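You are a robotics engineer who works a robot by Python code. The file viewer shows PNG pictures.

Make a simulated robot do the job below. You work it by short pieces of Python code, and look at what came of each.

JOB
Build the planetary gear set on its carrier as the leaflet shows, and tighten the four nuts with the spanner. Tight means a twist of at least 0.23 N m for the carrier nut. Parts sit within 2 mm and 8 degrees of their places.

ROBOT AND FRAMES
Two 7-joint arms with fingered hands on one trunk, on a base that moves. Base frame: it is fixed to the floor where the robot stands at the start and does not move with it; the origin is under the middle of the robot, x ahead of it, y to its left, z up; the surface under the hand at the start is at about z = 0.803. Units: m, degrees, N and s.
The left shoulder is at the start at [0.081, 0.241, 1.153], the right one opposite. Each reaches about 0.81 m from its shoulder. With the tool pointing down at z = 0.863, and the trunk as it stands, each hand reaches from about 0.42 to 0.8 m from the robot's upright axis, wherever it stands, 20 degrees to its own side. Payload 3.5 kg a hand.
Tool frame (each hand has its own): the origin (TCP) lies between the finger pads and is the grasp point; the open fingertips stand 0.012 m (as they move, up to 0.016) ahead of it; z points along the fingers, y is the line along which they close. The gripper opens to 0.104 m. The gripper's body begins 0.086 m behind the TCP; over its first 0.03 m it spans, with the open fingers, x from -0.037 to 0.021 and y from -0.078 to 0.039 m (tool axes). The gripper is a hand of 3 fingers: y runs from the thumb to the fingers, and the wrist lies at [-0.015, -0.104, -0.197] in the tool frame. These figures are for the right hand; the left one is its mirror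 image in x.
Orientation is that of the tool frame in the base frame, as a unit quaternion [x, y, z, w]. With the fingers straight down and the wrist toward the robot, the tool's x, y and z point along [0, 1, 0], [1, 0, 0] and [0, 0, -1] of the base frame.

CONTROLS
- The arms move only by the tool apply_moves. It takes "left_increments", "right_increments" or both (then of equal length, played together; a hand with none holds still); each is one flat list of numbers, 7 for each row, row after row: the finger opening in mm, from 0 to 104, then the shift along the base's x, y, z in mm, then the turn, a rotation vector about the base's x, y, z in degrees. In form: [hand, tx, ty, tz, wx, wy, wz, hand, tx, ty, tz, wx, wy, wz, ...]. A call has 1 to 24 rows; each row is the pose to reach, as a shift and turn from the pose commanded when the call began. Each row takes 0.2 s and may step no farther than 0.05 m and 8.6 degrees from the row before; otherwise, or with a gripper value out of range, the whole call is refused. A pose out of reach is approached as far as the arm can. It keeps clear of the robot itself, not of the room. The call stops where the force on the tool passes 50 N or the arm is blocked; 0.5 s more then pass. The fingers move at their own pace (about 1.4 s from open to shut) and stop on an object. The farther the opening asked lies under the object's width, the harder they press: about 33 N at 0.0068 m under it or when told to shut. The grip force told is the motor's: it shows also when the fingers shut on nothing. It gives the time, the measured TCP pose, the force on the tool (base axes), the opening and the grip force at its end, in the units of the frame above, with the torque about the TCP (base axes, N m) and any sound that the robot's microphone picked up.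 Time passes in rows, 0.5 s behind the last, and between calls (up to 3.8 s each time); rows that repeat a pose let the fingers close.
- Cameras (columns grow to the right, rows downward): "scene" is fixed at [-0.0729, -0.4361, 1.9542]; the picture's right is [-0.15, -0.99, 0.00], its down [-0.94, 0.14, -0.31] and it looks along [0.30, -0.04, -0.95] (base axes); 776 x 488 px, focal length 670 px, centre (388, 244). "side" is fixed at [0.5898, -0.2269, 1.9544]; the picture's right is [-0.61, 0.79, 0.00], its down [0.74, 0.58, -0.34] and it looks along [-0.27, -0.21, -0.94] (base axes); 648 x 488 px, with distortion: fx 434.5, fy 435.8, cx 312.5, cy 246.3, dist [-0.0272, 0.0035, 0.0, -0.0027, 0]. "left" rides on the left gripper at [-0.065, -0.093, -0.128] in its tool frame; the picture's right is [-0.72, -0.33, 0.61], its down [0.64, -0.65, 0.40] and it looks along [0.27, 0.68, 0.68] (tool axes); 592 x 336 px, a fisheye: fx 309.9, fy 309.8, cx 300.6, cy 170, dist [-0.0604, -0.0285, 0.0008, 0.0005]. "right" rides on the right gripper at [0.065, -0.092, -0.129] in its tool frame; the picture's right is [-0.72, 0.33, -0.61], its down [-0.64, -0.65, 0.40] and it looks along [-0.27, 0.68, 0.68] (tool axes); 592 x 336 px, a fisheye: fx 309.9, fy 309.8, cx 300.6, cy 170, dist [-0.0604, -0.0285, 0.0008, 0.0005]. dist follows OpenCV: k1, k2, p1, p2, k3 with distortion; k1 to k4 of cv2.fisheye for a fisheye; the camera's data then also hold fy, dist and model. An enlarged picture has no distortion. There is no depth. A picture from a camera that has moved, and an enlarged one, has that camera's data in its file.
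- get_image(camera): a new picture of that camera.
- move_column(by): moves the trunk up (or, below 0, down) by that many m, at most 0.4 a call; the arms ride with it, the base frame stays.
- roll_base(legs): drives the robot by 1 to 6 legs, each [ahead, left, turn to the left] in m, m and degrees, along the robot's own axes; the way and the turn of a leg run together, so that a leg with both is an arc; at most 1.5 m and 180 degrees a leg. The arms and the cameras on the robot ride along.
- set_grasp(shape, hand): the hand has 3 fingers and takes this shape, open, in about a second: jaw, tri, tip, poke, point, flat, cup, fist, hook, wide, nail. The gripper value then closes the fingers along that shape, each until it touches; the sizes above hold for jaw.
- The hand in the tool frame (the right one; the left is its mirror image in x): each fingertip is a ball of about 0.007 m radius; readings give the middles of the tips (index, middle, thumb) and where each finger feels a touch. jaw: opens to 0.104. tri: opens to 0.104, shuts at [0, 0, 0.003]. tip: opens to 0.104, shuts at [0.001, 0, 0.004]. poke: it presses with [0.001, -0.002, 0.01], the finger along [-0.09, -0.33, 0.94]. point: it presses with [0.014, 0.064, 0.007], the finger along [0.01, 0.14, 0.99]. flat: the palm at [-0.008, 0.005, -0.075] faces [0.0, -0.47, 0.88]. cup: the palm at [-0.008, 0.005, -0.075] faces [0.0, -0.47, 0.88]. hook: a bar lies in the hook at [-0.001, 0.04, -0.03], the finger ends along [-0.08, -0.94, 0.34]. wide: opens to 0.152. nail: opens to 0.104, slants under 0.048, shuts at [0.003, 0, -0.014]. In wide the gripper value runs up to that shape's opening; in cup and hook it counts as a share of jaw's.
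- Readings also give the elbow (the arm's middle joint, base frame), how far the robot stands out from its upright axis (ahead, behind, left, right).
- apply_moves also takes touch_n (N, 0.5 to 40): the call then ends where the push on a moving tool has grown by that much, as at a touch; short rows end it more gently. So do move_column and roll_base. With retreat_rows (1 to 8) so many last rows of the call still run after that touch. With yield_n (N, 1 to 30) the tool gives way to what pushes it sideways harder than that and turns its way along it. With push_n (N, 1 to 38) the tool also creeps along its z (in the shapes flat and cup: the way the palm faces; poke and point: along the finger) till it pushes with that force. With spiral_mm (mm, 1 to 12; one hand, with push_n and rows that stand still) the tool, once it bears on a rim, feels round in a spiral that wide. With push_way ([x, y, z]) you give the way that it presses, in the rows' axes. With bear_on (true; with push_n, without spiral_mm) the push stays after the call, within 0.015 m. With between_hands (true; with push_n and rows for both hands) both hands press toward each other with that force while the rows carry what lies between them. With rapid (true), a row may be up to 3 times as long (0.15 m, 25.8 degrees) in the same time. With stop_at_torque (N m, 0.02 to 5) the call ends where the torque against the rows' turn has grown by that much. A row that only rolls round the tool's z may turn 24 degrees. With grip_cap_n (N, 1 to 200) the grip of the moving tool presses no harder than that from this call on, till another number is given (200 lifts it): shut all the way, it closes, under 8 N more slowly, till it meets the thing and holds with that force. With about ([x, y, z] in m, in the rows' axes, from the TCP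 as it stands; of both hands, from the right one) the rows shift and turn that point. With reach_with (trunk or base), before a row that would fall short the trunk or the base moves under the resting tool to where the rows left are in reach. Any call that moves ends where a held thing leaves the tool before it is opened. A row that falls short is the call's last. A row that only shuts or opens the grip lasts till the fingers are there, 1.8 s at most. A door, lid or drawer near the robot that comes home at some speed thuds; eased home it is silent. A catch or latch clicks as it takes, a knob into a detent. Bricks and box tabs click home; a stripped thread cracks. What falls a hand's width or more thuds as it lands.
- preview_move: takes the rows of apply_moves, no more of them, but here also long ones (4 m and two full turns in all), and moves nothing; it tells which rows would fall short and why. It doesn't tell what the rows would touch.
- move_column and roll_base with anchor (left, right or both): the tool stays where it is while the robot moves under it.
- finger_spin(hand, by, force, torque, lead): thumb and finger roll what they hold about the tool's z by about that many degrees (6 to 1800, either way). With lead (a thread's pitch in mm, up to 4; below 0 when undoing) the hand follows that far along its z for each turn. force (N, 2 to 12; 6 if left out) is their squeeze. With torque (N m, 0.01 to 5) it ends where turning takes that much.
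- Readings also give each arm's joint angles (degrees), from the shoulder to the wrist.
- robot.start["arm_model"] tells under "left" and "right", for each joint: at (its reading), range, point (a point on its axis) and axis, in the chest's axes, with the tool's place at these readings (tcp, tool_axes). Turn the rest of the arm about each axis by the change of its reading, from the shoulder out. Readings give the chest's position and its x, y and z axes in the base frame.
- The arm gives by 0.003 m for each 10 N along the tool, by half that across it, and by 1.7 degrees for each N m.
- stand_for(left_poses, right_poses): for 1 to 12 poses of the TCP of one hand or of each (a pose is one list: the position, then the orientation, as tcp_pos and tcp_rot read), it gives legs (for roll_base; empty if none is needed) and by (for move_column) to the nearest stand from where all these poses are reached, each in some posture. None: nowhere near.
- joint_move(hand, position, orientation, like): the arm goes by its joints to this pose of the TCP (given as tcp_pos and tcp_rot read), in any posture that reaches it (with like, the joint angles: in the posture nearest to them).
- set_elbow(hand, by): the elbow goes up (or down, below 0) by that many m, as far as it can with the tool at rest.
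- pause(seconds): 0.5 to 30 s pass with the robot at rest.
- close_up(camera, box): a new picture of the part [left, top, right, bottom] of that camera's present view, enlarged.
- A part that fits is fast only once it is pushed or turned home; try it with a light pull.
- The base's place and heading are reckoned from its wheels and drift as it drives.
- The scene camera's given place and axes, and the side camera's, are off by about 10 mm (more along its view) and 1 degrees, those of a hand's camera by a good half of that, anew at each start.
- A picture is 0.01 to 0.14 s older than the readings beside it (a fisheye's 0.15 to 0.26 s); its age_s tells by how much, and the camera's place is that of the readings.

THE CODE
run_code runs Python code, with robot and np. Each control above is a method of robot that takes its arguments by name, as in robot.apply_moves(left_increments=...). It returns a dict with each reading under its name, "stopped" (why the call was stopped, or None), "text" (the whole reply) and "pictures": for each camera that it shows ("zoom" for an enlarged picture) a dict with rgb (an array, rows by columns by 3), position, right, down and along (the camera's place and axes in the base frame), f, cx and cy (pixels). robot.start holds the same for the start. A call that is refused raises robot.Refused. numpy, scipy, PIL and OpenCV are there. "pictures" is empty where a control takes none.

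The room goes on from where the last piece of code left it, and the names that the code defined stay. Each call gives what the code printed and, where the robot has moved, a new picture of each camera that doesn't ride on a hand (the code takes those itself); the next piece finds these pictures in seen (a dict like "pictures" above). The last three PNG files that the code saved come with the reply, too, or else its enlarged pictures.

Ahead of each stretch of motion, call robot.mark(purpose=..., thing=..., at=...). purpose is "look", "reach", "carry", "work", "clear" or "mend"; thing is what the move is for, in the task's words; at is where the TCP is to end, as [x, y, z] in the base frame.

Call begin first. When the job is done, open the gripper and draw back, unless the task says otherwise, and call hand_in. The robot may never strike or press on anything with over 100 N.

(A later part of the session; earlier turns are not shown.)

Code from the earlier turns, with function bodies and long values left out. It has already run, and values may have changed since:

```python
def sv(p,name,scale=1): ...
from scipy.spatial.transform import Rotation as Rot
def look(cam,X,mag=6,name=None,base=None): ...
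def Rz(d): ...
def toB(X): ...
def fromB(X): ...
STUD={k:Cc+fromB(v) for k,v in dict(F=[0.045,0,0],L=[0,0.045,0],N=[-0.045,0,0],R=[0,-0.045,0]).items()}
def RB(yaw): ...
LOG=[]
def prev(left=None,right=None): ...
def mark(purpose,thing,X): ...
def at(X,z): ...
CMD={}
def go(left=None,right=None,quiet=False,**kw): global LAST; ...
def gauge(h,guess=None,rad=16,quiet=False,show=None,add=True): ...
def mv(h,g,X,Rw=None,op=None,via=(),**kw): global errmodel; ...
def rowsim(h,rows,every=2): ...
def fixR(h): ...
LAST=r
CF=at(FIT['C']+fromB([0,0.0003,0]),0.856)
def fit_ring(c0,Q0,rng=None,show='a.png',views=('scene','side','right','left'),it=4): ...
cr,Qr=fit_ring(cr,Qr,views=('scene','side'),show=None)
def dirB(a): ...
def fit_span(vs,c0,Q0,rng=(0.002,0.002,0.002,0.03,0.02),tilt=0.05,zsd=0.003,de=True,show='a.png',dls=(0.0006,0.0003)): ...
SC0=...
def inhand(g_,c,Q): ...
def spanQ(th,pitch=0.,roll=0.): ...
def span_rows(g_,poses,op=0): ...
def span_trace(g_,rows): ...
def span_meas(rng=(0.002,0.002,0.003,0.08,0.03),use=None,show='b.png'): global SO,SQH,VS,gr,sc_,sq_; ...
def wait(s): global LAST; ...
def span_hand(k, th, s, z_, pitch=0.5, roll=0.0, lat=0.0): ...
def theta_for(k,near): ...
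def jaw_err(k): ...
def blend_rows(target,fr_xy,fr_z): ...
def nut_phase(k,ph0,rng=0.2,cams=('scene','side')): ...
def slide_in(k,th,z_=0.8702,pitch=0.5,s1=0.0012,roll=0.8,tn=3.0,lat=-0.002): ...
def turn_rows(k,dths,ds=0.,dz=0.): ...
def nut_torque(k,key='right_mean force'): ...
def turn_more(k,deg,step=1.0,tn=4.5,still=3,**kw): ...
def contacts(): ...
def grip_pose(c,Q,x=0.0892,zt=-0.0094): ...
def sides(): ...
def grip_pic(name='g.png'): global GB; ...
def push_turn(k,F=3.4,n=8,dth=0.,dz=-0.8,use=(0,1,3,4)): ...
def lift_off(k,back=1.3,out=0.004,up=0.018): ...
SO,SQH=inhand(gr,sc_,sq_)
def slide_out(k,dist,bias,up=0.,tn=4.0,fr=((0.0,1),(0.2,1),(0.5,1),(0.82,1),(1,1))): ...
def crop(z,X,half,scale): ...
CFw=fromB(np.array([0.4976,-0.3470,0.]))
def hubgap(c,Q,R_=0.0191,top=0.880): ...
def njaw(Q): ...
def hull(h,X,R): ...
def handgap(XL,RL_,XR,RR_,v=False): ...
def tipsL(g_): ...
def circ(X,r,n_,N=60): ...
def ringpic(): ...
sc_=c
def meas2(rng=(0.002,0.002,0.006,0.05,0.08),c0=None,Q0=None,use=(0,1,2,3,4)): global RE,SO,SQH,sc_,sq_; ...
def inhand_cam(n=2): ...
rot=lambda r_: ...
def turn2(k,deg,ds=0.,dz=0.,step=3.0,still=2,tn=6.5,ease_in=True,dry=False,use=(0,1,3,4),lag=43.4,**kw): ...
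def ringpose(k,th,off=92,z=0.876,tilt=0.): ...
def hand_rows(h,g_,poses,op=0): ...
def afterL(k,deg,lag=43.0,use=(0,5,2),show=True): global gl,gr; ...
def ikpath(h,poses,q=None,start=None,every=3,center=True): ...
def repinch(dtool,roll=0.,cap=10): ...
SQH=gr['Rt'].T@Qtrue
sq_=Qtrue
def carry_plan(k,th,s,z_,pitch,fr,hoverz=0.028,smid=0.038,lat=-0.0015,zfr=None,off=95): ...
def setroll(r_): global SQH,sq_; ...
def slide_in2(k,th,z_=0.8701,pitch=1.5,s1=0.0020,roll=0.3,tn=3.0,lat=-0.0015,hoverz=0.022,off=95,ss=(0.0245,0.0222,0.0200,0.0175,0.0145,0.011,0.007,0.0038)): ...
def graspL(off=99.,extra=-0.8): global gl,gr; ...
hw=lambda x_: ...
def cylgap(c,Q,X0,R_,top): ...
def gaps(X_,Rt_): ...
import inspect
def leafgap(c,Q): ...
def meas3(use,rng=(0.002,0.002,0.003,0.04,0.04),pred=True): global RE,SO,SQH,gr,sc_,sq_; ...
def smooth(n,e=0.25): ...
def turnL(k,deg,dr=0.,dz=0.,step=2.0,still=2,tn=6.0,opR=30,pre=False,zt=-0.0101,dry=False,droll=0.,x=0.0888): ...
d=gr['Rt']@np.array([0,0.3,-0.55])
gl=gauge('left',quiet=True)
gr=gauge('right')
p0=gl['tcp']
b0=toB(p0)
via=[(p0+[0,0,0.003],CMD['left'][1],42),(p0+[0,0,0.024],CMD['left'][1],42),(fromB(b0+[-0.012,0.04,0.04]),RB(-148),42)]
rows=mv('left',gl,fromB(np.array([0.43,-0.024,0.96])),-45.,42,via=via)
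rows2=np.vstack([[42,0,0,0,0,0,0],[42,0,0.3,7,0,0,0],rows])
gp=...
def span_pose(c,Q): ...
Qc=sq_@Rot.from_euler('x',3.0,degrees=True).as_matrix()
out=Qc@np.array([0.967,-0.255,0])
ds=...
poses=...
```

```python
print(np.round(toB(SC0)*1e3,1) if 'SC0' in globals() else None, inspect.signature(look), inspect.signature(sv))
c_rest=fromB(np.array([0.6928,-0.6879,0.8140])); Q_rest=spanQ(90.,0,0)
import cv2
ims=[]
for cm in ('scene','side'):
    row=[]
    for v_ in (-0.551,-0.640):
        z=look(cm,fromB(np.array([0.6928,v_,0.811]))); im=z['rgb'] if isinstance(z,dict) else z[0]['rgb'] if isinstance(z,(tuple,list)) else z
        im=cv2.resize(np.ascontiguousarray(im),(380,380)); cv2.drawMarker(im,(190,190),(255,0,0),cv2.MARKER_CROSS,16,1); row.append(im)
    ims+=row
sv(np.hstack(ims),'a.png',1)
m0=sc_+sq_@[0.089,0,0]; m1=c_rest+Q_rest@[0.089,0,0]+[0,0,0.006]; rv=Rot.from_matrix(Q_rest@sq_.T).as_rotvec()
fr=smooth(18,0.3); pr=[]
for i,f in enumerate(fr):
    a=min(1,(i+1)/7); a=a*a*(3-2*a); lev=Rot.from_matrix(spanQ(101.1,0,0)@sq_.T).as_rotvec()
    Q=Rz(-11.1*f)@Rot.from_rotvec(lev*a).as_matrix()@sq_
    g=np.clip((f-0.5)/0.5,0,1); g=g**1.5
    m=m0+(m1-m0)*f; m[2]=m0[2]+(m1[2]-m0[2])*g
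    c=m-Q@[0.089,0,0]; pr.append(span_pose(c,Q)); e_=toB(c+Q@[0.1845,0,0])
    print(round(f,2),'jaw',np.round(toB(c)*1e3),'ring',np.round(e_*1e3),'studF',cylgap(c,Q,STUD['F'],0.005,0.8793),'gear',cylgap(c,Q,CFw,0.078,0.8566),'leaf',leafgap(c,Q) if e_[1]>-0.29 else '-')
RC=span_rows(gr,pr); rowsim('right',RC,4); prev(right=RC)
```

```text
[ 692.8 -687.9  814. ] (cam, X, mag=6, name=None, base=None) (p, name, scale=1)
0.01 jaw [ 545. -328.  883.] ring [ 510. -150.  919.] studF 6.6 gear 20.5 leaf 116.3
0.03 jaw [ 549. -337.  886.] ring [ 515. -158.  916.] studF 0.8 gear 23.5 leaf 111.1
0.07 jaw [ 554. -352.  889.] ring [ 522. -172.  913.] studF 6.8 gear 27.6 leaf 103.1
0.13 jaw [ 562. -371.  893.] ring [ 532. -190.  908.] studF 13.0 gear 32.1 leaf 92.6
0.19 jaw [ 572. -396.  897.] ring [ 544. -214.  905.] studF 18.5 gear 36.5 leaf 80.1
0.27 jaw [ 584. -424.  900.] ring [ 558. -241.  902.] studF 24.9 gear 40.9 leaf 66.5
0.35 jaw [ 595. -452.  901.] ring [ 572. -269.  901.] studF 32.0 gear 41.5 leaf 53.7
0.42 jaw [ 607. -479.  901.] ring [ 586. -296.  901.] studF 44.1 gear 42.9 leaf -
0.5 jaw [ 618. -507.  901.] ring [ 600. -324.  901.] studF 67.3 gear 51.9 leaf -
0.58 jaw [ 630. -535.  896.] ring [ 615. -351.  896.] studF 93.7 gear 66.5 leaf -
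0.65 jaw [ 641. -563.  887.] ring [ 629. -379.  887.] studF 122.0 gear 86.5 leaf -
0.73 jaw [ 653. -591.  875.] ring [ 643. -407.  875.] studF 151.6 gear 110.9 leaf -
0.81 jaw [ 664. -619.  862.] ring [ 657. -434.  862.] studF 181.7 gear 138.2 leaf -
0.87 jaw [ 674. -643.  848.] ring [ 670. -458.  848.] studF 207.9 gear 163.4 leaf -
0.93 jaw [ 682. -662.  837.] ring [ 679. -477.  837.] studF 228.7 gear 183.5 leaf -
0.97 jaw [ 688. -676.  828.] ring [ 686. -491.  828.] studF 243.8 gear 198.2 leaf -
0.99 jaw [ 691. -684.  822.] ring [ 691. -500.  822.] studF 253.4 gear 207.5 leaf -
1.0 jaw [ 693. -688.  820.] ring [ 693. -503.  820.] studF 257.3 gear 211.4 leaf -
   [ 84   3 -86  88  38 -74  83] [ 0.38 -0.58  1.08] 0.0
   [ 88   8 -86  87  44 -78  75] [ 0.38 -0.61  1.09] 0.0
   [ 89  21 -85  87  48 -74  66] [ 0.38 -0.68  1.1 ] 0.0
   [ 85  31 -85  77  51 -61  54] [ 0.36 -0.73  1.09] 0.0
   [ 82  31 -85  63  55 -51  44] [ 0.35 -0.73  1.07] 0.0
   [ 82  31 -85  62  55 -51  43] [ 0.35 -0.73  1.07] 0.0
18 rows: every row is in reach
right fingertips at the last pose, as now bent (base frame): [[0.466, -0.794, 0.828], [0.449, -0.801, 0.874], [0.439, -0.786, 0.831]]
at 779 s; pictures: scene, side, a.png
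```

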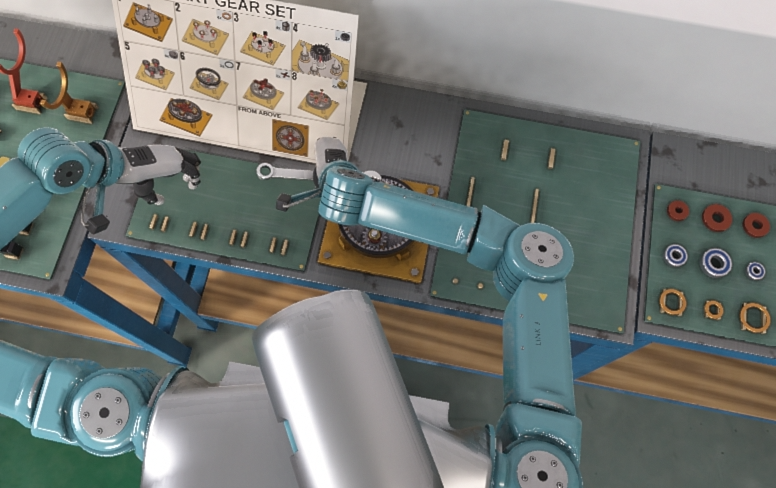

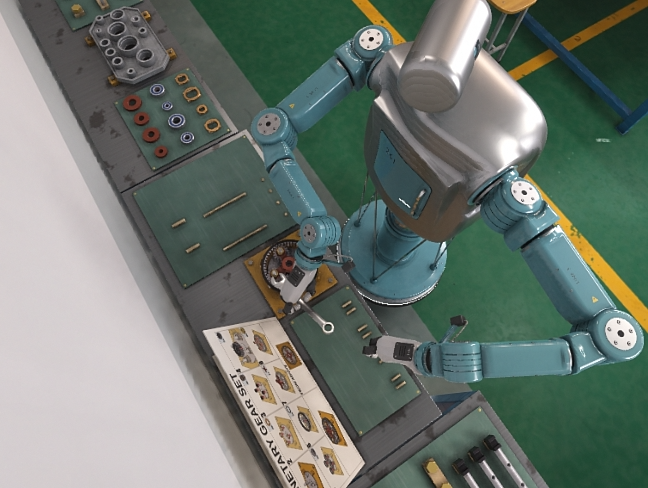

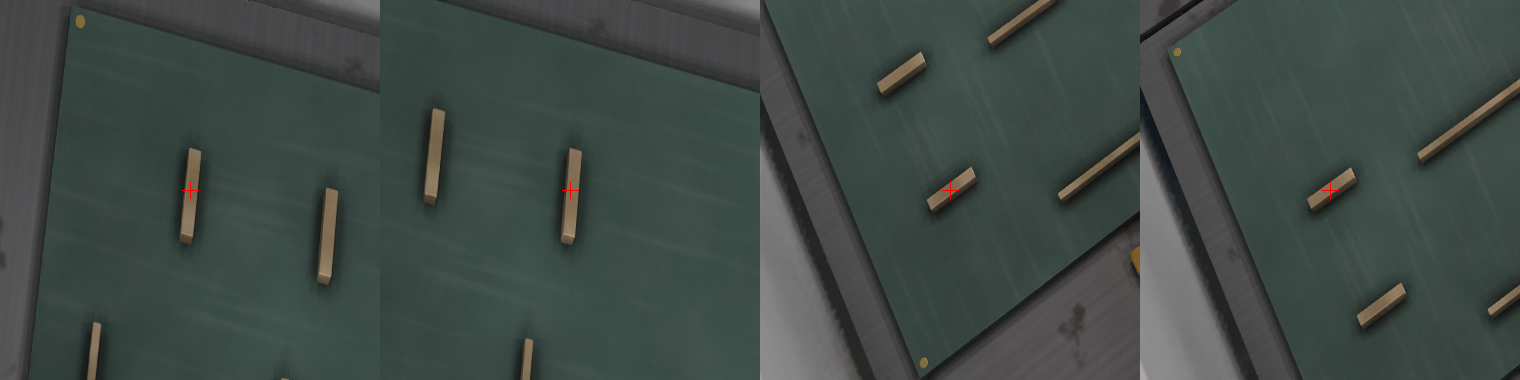

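```python
m1=c_rest+Q_rest@[0.089,0,0]+[0,0,0.007]
fr=np.r_[0,0.002,smooth(18,0.3)]; pr=[]; mg=99
for i,f in enumerate(fr):
    a=min(1,(i+1)/6); a=a*a*(3-2*a)
    Q=Rz(-11.1*f)@Rot.from_rotvec(lev*a).as_matrix()@sq_
    g=np.clip((f-0.5)/0.5,0,1); g=g**1.5; zt_=m0[2]+0.005*min(1,(i+1)/3)
    m=m0+(m1-m0)*f; m[2]=zt_+(m1[2]-zt_)*g
    c=m-Q@[0.089,0,0]; pr.append(span_pose(c,Q)); gp_=min(cylgap(c,Q,STUD['F'],0.005,0.8793),cylgap(c,Q,STUD['F'],0.0098,0.8732),cylgap(c,Q,CFw,0.0191,0.880)); mg=min(mg,gp_)
    if i<7: print(round(f,2),'jaw',np.round(toB(c)*1e3),gp_)
RC=span_rows(gr,pr); print(mg,len(RC))
if mg>6:
    mark('carry','spanner',pr[-1][0]); go(right=RC); contacts()
    meas3('sj cj sr cr rr',rng=(0.004,0.004,0.005,0.08,0.06)); grip_pic()
```

```text
0.0 jaw [ 543. -324.  885.] 7.6
0.0 jaw [ 544. -326.  890.] 9.8
0.01 jaw [ 545. -329.  896.] 13.3
0.03 jaw [ 549. -338.  901.] 17.3
0.07 jaw [ 555. -352.  904.] 21.5
0.13 jaw [ 562. -371.  906.] 23.7
0.19 jaw [ 572. -396.  906.] 24.8
7.6 20
  read-cmd [ 0.8 -0.  -1.3]
right t=783.5 B=[ 694.  -598.8  811.2] yaw=-0.2 tilt=[0.5 2.1] F=[ 0.1  0.  -1.1] T=[-0.03 -0.   -0.02] open=10.5 gf=9.4 q=[81.2, 31.3, -83.4, 61.9, 55.0, -51.3, 42.0]
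  > right_touch: [[-0.0007, 0.0082, -0.0074], -, [0.0004, -0.0101, -0.0069]]
  > right joints allow a turn about the tool's z of: [60.0, -50.0]
  tips [[2.9, 12.4, -12.6], [3.5, -15.0, -15.2]] touch [[-0.7, 8.2, -7.4], None, [0.4, -10.1, -6.9]]
 gauge {'scene': 0, 'side': 4} rms px 0.21 TRUE [ 693.8  -598.86  813.14] yaw -0.25 | -read [-0.5 -5.8 -1.8] -fk [-0.2 -4.  -2.2] -cmd [ 0.3 -5.8 -3. ]
 span jaw B [ 692.95 -687.89  822.32] ring [ 701.1 -503.6  824.8] theta 87.46 pitch 0.75 roll 5.07 [22, 10, 68, 56, 56] 0.149
 in hand: jaw [-88.95  -0.79  -9.89] x [ 0.9992  0.0395 -0.0065] y [ 0.0391 -0.9979 -0.0524]
 jaw eff (np.float64(87.5), np.float64(-5.1))
  grip at x 89.5; mid-plane in tool z: centre -10.46 index side -10.02 thumb side -10.91
at 784 s; pictures: scene, side, b.png, g.png
```

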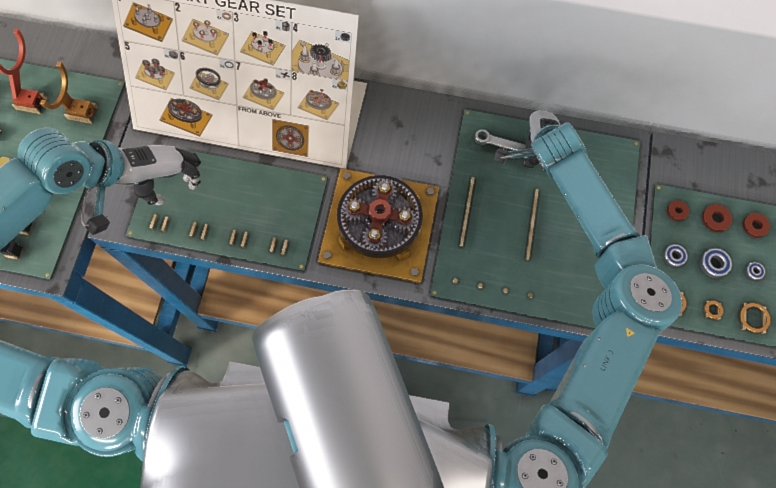

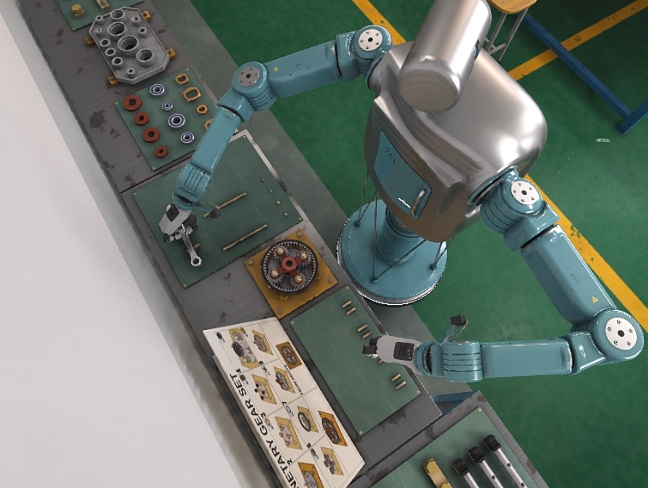

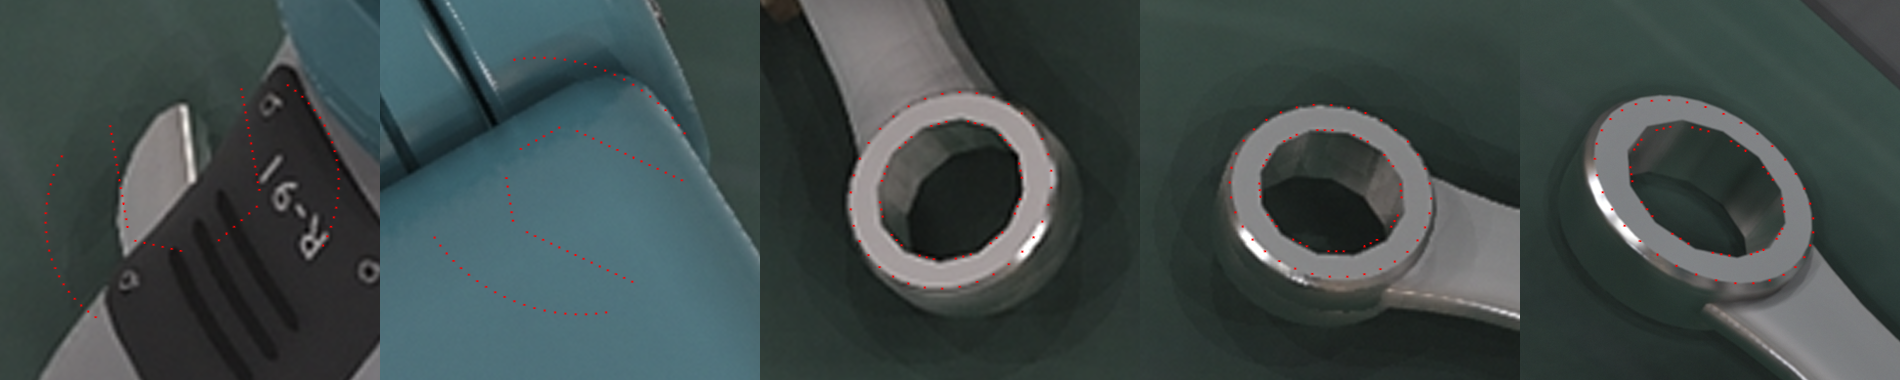

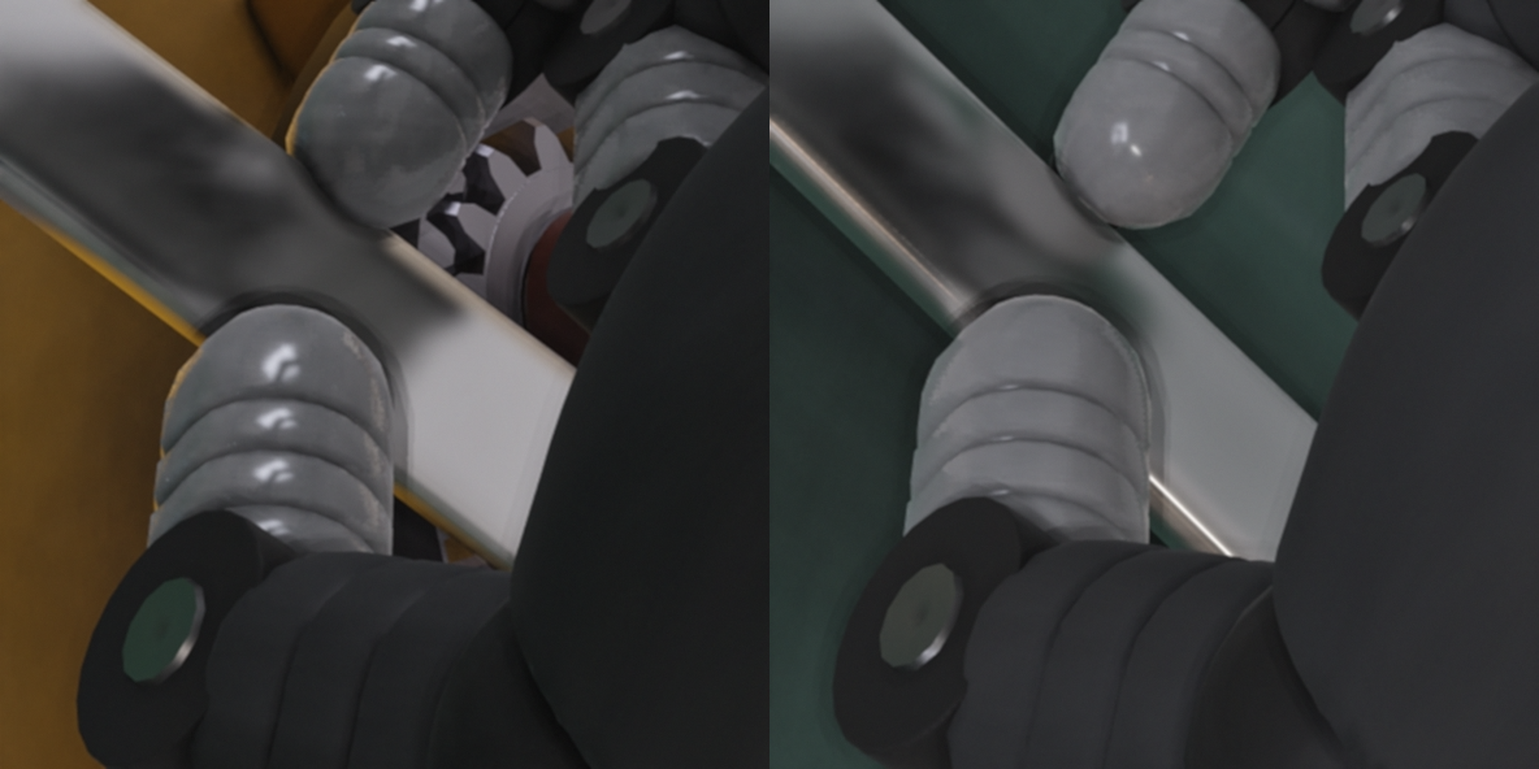

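```python
rows=np.array([[0,0,0,-z_,0,0,w_] for z_,w_ in ((1.5,1.8),(3.2,3.6),(4.8,4.2),(6.0,4.2),(7.0,4.2),(7.0,4.2),(7.0,4.2))],float)
mark('carry','spanner',gr['tcp']+[0,0,-0.007]); go(right=rows,touch_n=2.2); contacts(); print(LAST.get('right_mean force'))
if LAST['stopped']: fixR('right')
meas3('sr cr rr rj',rng=(0.008,0.004,0.005,0.1,0.06)); grip_pic()
```

```text
read-cmd [ 0.3 -1.1  0.6]
right t=785.1 B=[ 693.6 -600.   806.1] yaw=3.7 tilt=[0.4 2.1] F=[ 0.4  1.1 -0.3] T=[ 0.03 -0.01 -0.02] open=11.1 gf=10.7 q=[80.6, 31.3, -83.1, 60.6, 57.6, -48.9, 35.9]
  > right_touch: [[-0.0011, 0.0074, -0.0076], -, [-0.0001, -0.01, -0.0074]]
  > right joints allow a turn about the tool's z of: [60.0, -40.0]
  tips [[3.5, 12.9, -13.3], [3.6, -15.2, -13.7]] touch [[-1.1, 7.4, -7.6], None, [-0.1, -10.0, -7.4]]
[-0.01, -0.02, -0.22]
 gauge {'scene': 2, 'side': 2} rms px 1.34 TRUE [ 694.22 -597.74  810.28] yaw 3.74 | -read [ 0.4 -3.6  0.5] -fk [ 0.2 -3.5 -0.1] -cmd [ 0.7 -4.7  1.1]
 span jaw B [ 696.48 -687.72  817.5 ] ring [ 688.1 -503.4  814.1] theta 92.61 pitch -1.06 roll 1.34 [70, 69, 7, 62] 0.07
 in hand: jaw [-89.88  -3.87  -7.71] x [0.9995 0.0204 0.0248] y [ 0.0201 -0.9997  0.0111]
 jaw eff (np.float64(92.61), np.float64(-1.03))
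  grip at x 90.4; mid-plane in tool z: centre -5.47 index side -5.57 thumb side -5.38
at 785 s; pictures: scene, side, b.png, g.png
```

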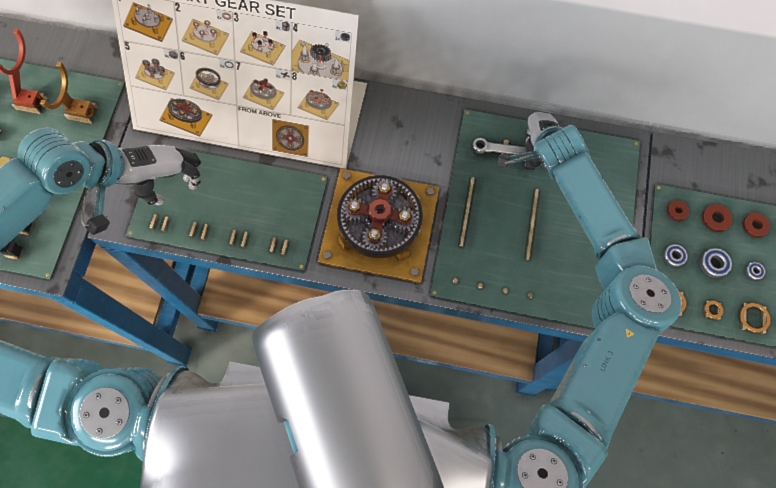

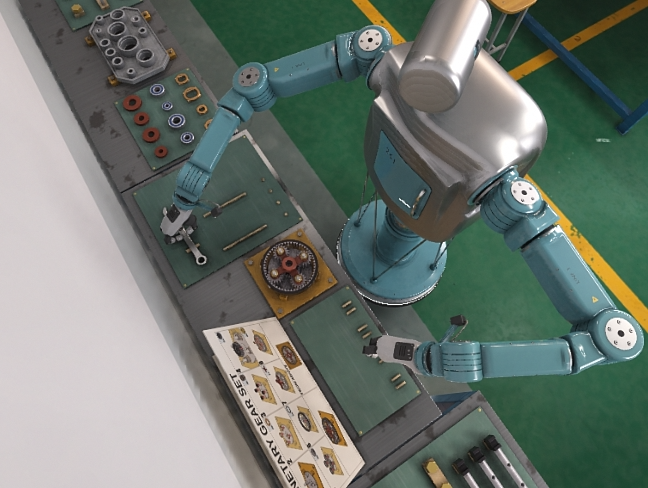

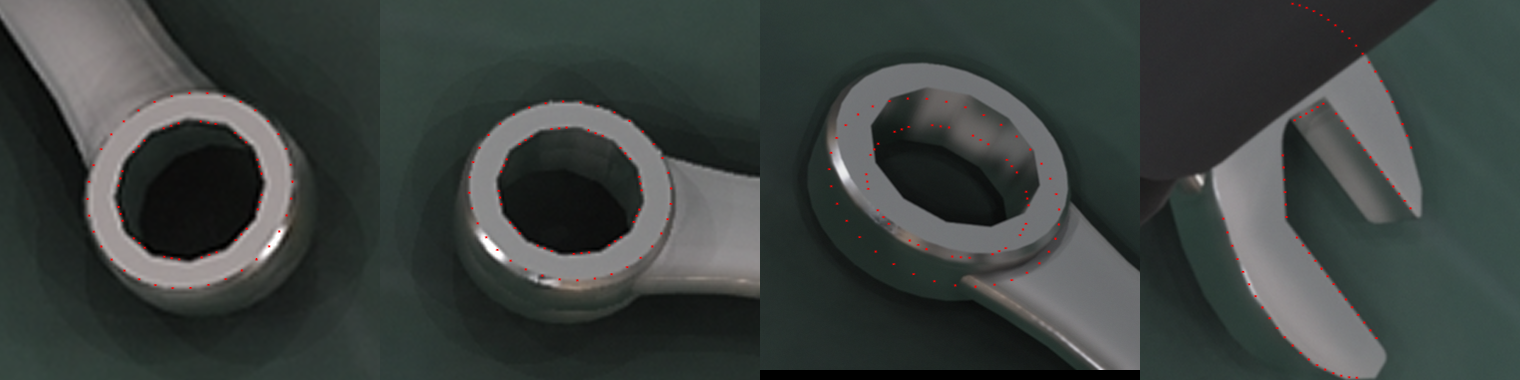

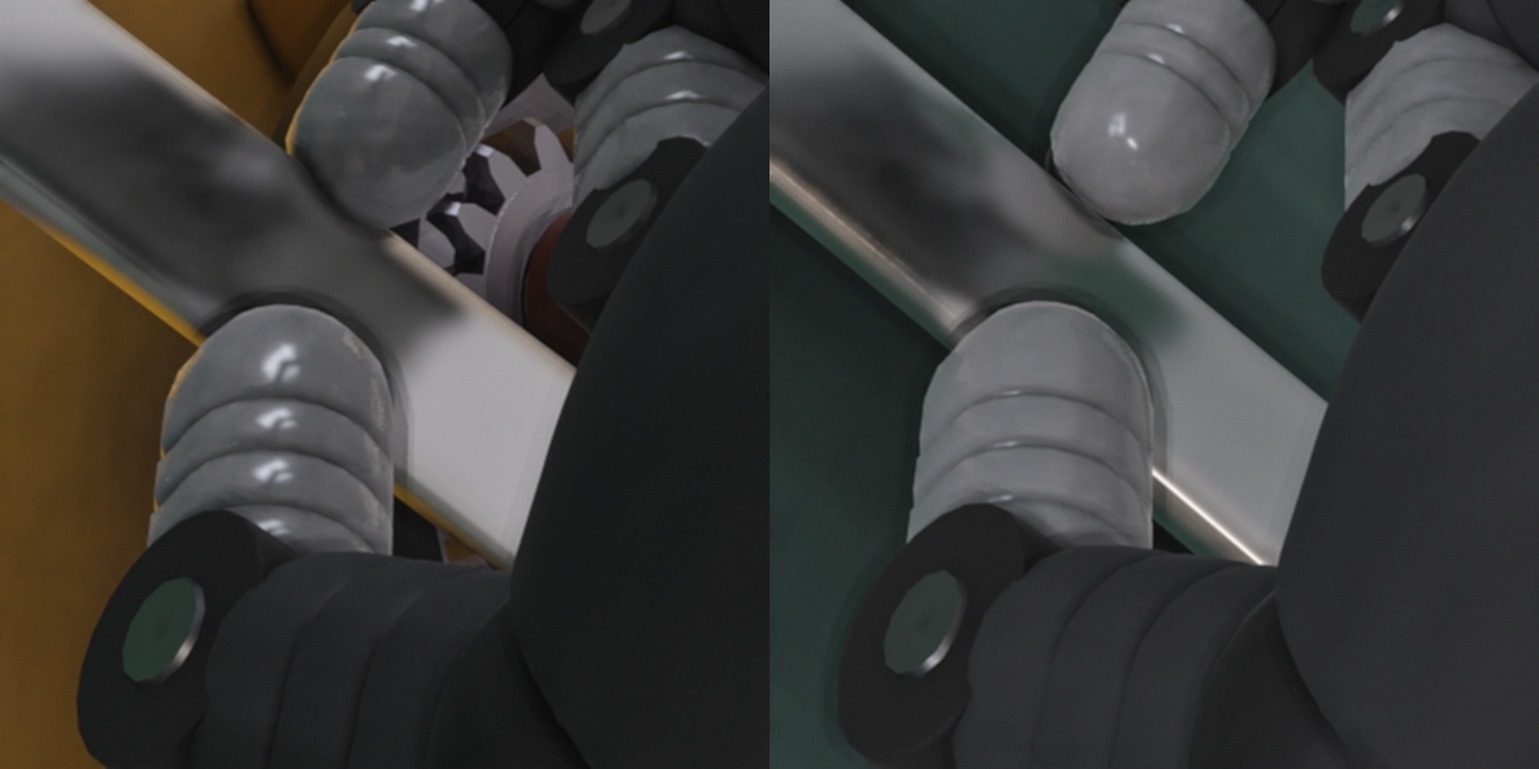

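```python
print([ (l['right_opening'],l['right_fingertips']) for l in LOG if abs(l['clock']-736.6)<0.1])
r_=fit_ring(cr,Qr,views=('scene','side')); c_,Q_=r_[:2]
print('ring centre - CF mm',np.round((toB(c_)[:2]-np.array(CF)[:2])*1e3,2),'z',round(c_[2]*1e3,2),'tilt',round(np.degrees(np.arccos(min(1,abs(Q_[2,2])))),2))
for k,p_ in (('R',-4.9),('N',-1.3),('L',-14.2),('F',-3.4)): nut_phase(k,p_,0.15)
ims=[cv2.resize(look(cm,at(CFw,0.86),mag=6)['rgb'],(760,760)) for cm in ('scene','side')]
sv(np.hstack(ims),'a.png',1)
```

```text
[(0.0292, [[0.0028, 0.0214, -0.0146], [-0.0088, -0.004, -0.0469], [0.0025, -0.0223, -0.0149]])]
 ring ('scene', 'side') [ 496.65 -347.75  856.68] axis [-0.0002 -0.0003] phase -0.08 ([468, 449], 0.08)
ring centre - CF mm [145.84 147.19] z 856.68 tilt 0.02
 nut R [-0.05  0.13 -6.41] phase -4.41 ([54, 52], 0.064)
 nut N [-0.17  0.09 -6.06] phase -0.97 ([54, 54], 0.073)
 nut L [-0.15 -0.02 -6.07] phase -14.16 ([54, 53], 0.075)
 nut F [-0.1   0.06 -6.22] phase -3.16 ([52, 54], 0.092)
at 785 s; pictures: a.png
```

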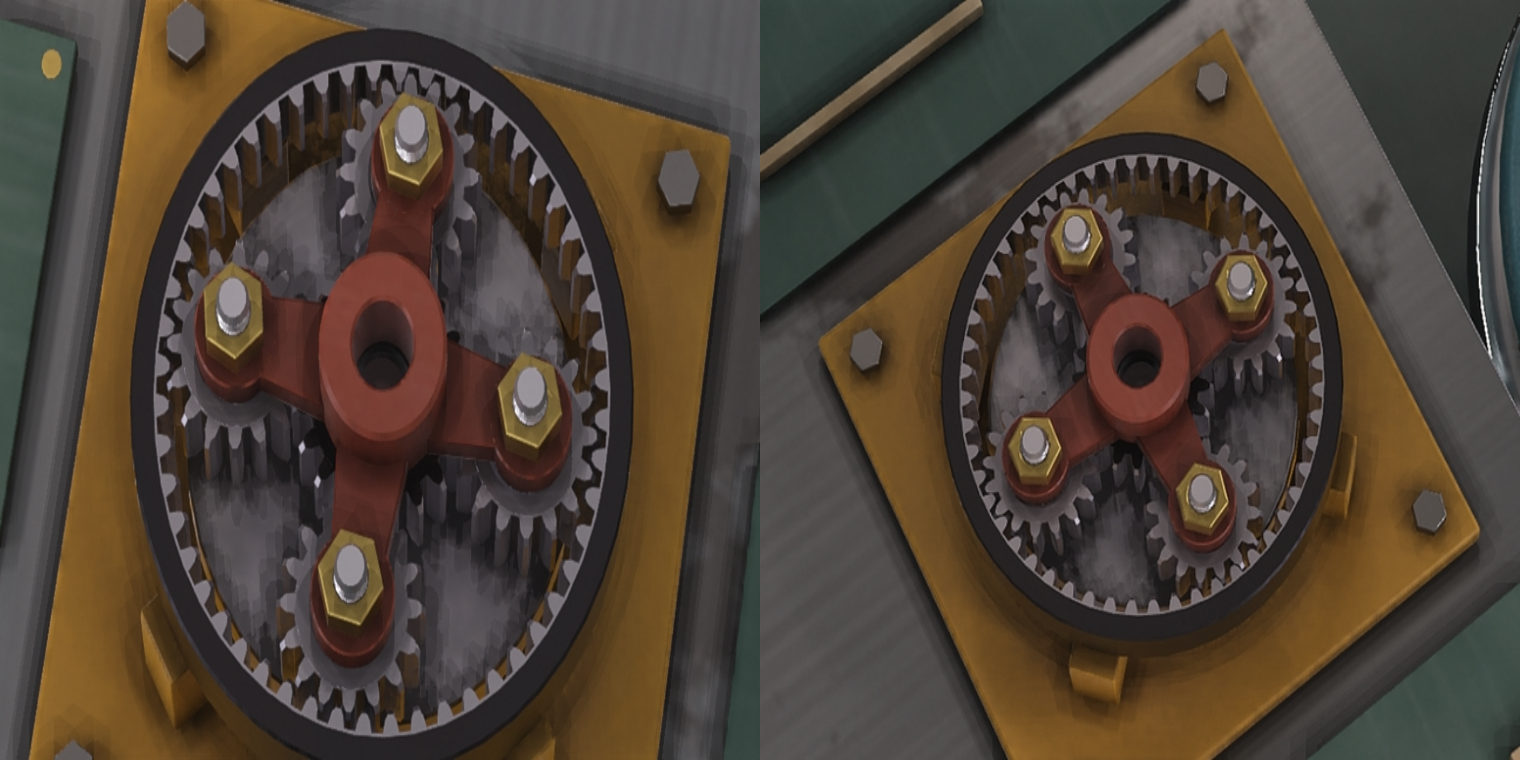

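```python
p0,R0_c=CMD['right']; bk=fromB(np.array([-0.17,-0.03,0.]))-fromB(np.zeros(3))
prof=[(28,0,0),(28,0,0.005),(30,0.0,0.018),(38,0.06,0.042),(48,0.2,0.072),(58,0.4,0.097),(68,0.62,0.116),(74,0.82,0.129),(78,0.95,0.137),(80,1.0,0.14)]
rows=np.array([[o,*(bk[:2]*f*1e3),z_*1e3,0,0,0] for o,f,z_ in prof])
print(np.round(np.linalg.norm(np.diff(np.vstack([np.zeros(3),rows[:,1:4]]),axis=0),axis=1))); prev(right=rows)
mark('clear','spanner',p0+rows[-1,1:4]/1e3); go(right=rows)
c_,Q_=fit_span([(look(cm,c_rest+Q_rest@o_),t_) for cm in ('scene','side') for o_,t_ in (([0.003,0,0.003],'jaw'),([0.1845,0,0.005],'ring'))],fromB(np.array([0.6965,-0.6877,0.814])),spanQ(92.6),rng=(0.004,0.004,0.003,0.05,0.03),tilt=0.1,show='b.png')
```

```text
[ 0.  5. 13. 26. 39. 43. 42. 37. 24.  9.]
10 rows: every row is in reach
right fingertips at the last pose, as now bent (base frame): [[0.296, -0.764, 0.962], [0.279, -0.772, 1.008], [0.269, -0.757, 0.964]]
  read-cmd [-0.8 -0.6  0.1]
right t=788.5 B=[ 522.6 -628.8  945.5] yaw=3.7 tilt=[0.4 2.1] F=[ 0.3 -0.1  0.5] T=[ 0.01 -0.01 -0.03] open=79.7 gf=0.1 q=[88.9, 64.6, -78.6, 119.9, 58.8, -72.4, 55.8]
  > right joints allow a turn about the tool's z of: [130.0, -200.0]
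 span jaw B [ 696.3  -687.66  813.98] ring [ 687.9 -503.3  814.2] theta 92.62 pitch 0.06 roll -0.19 [80, 67, 80, 69] 0.115
at 788 s; pictures: scene, side, b.png
```

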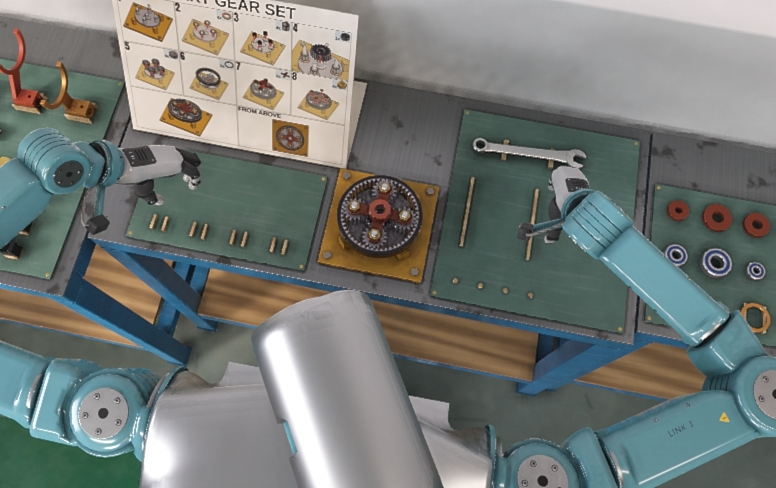

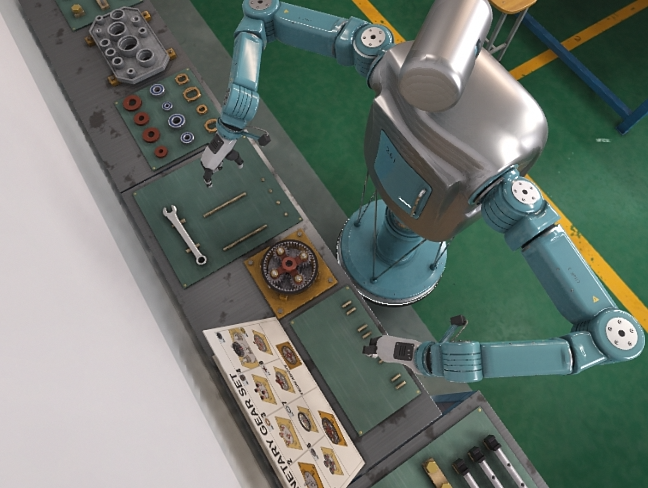

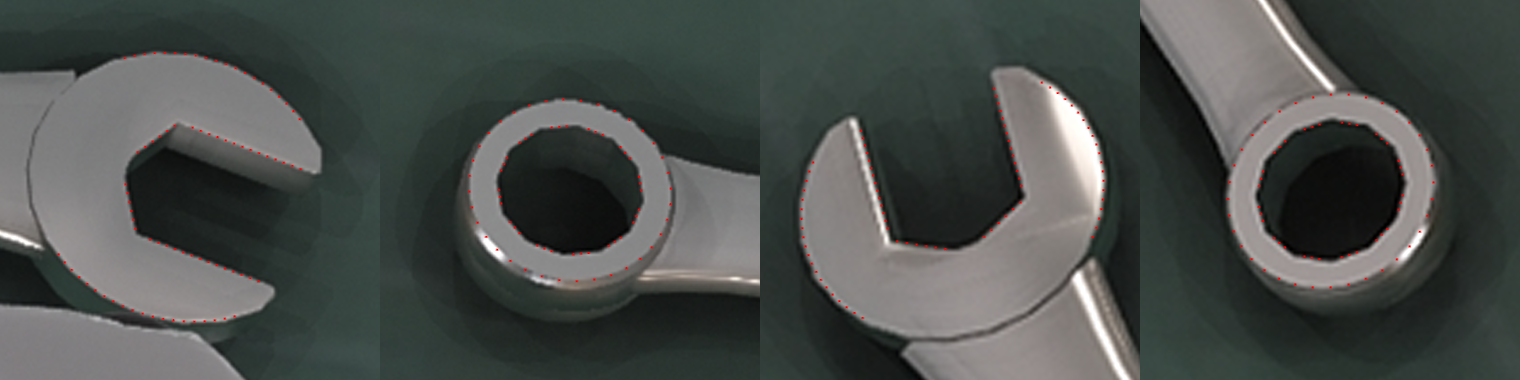

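```python
S0=robot.start['pictures']
A=[]
for cm in ('scene','side'):
    a=S0[cm]['rgb']; b=robot.get_image(camera=cm)['pictures'][cm]['rgb']
    A.append(np.hstack([cv2.resize(x,(776,int(776*x.shape[0]/x.shape[1]))) for x in (a,b)]))
sv(np.vstack(A),'a.png',1.2)
z=robot.close_up(camera='scene',box=[110,0,365,168])['pictures']['zoom']['rgb']; sv(z,'b.png',2)
z=robot.close_up(camera='side',box=[245,222,337,310])['pictures']['zoom']['rgb']; sv(z,'c.png',1.6)
print(LAST['left_opening'], LAST['right_opening'], LAST.get('left_touch'), LAST.get('right_touch'))
print([(round(l['clock']),k,v) for l in LOG for k,v in l.items() if 'sound' in k or 'heard' in k][-20:])
print('largest force read',max(np.linalg.norm(l[h+'_wrist_force']) for l in LOG for h in ('left','right') if h+'_wrist_force' in l))
```

```text
0.0383 0.0797 None None
[(210, 'heard', 'thud')]
largest force read 17.627818923508375
at 788 s; pictures: a.png, b.png, c.png
```

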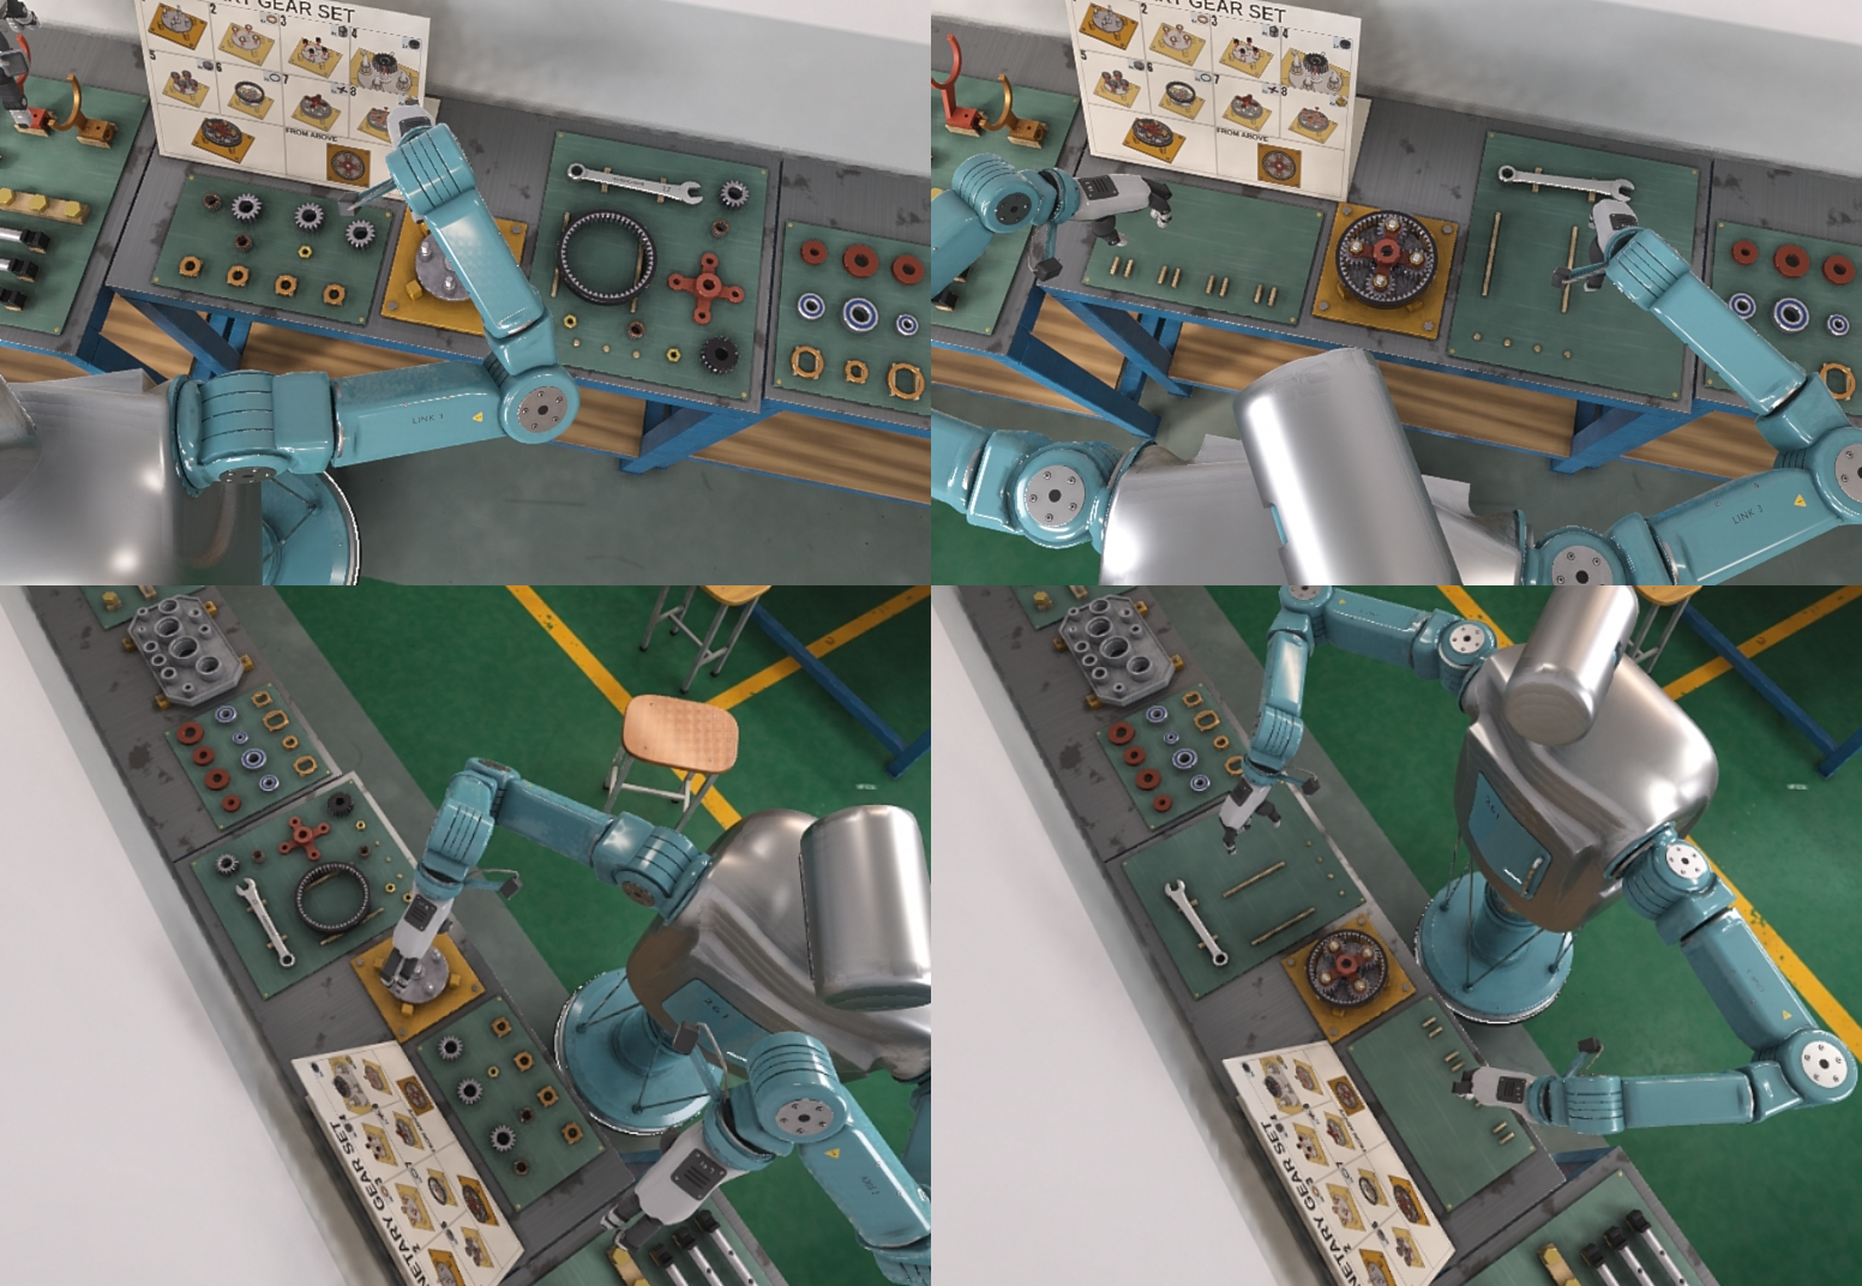

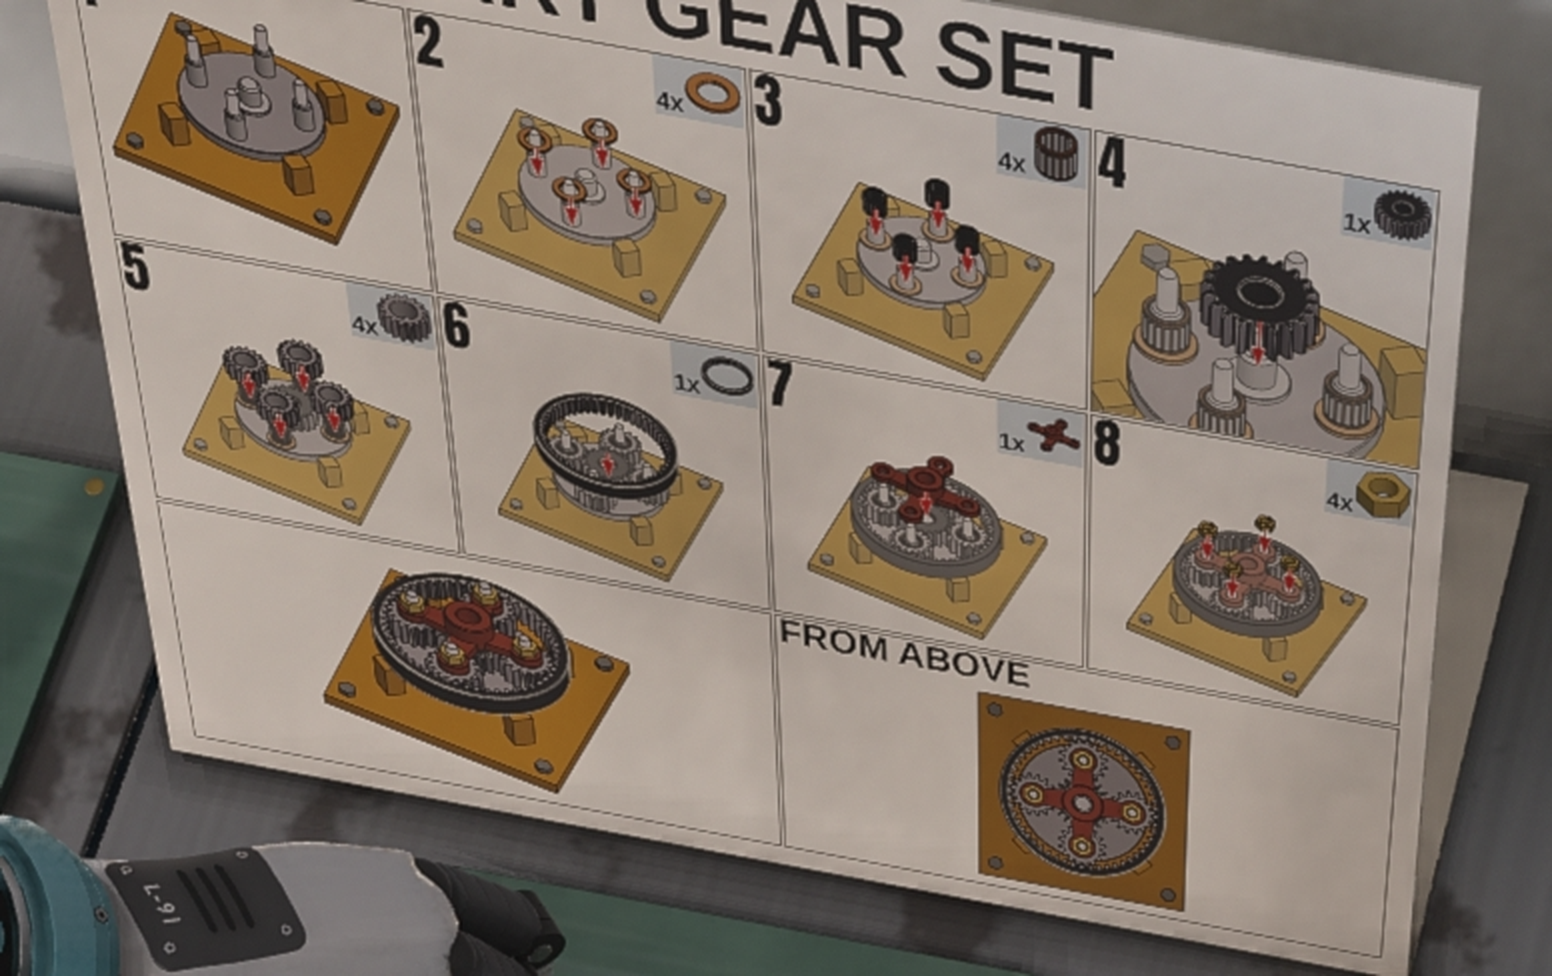

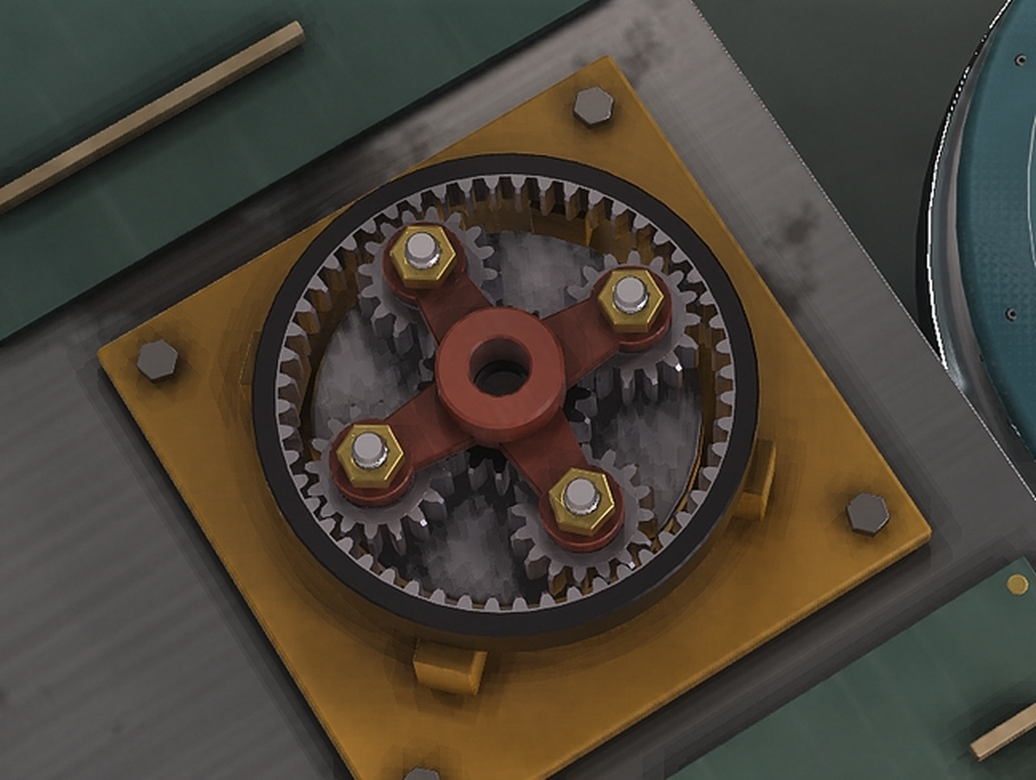

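Request:
hand_in()

```text
Handed in.
```

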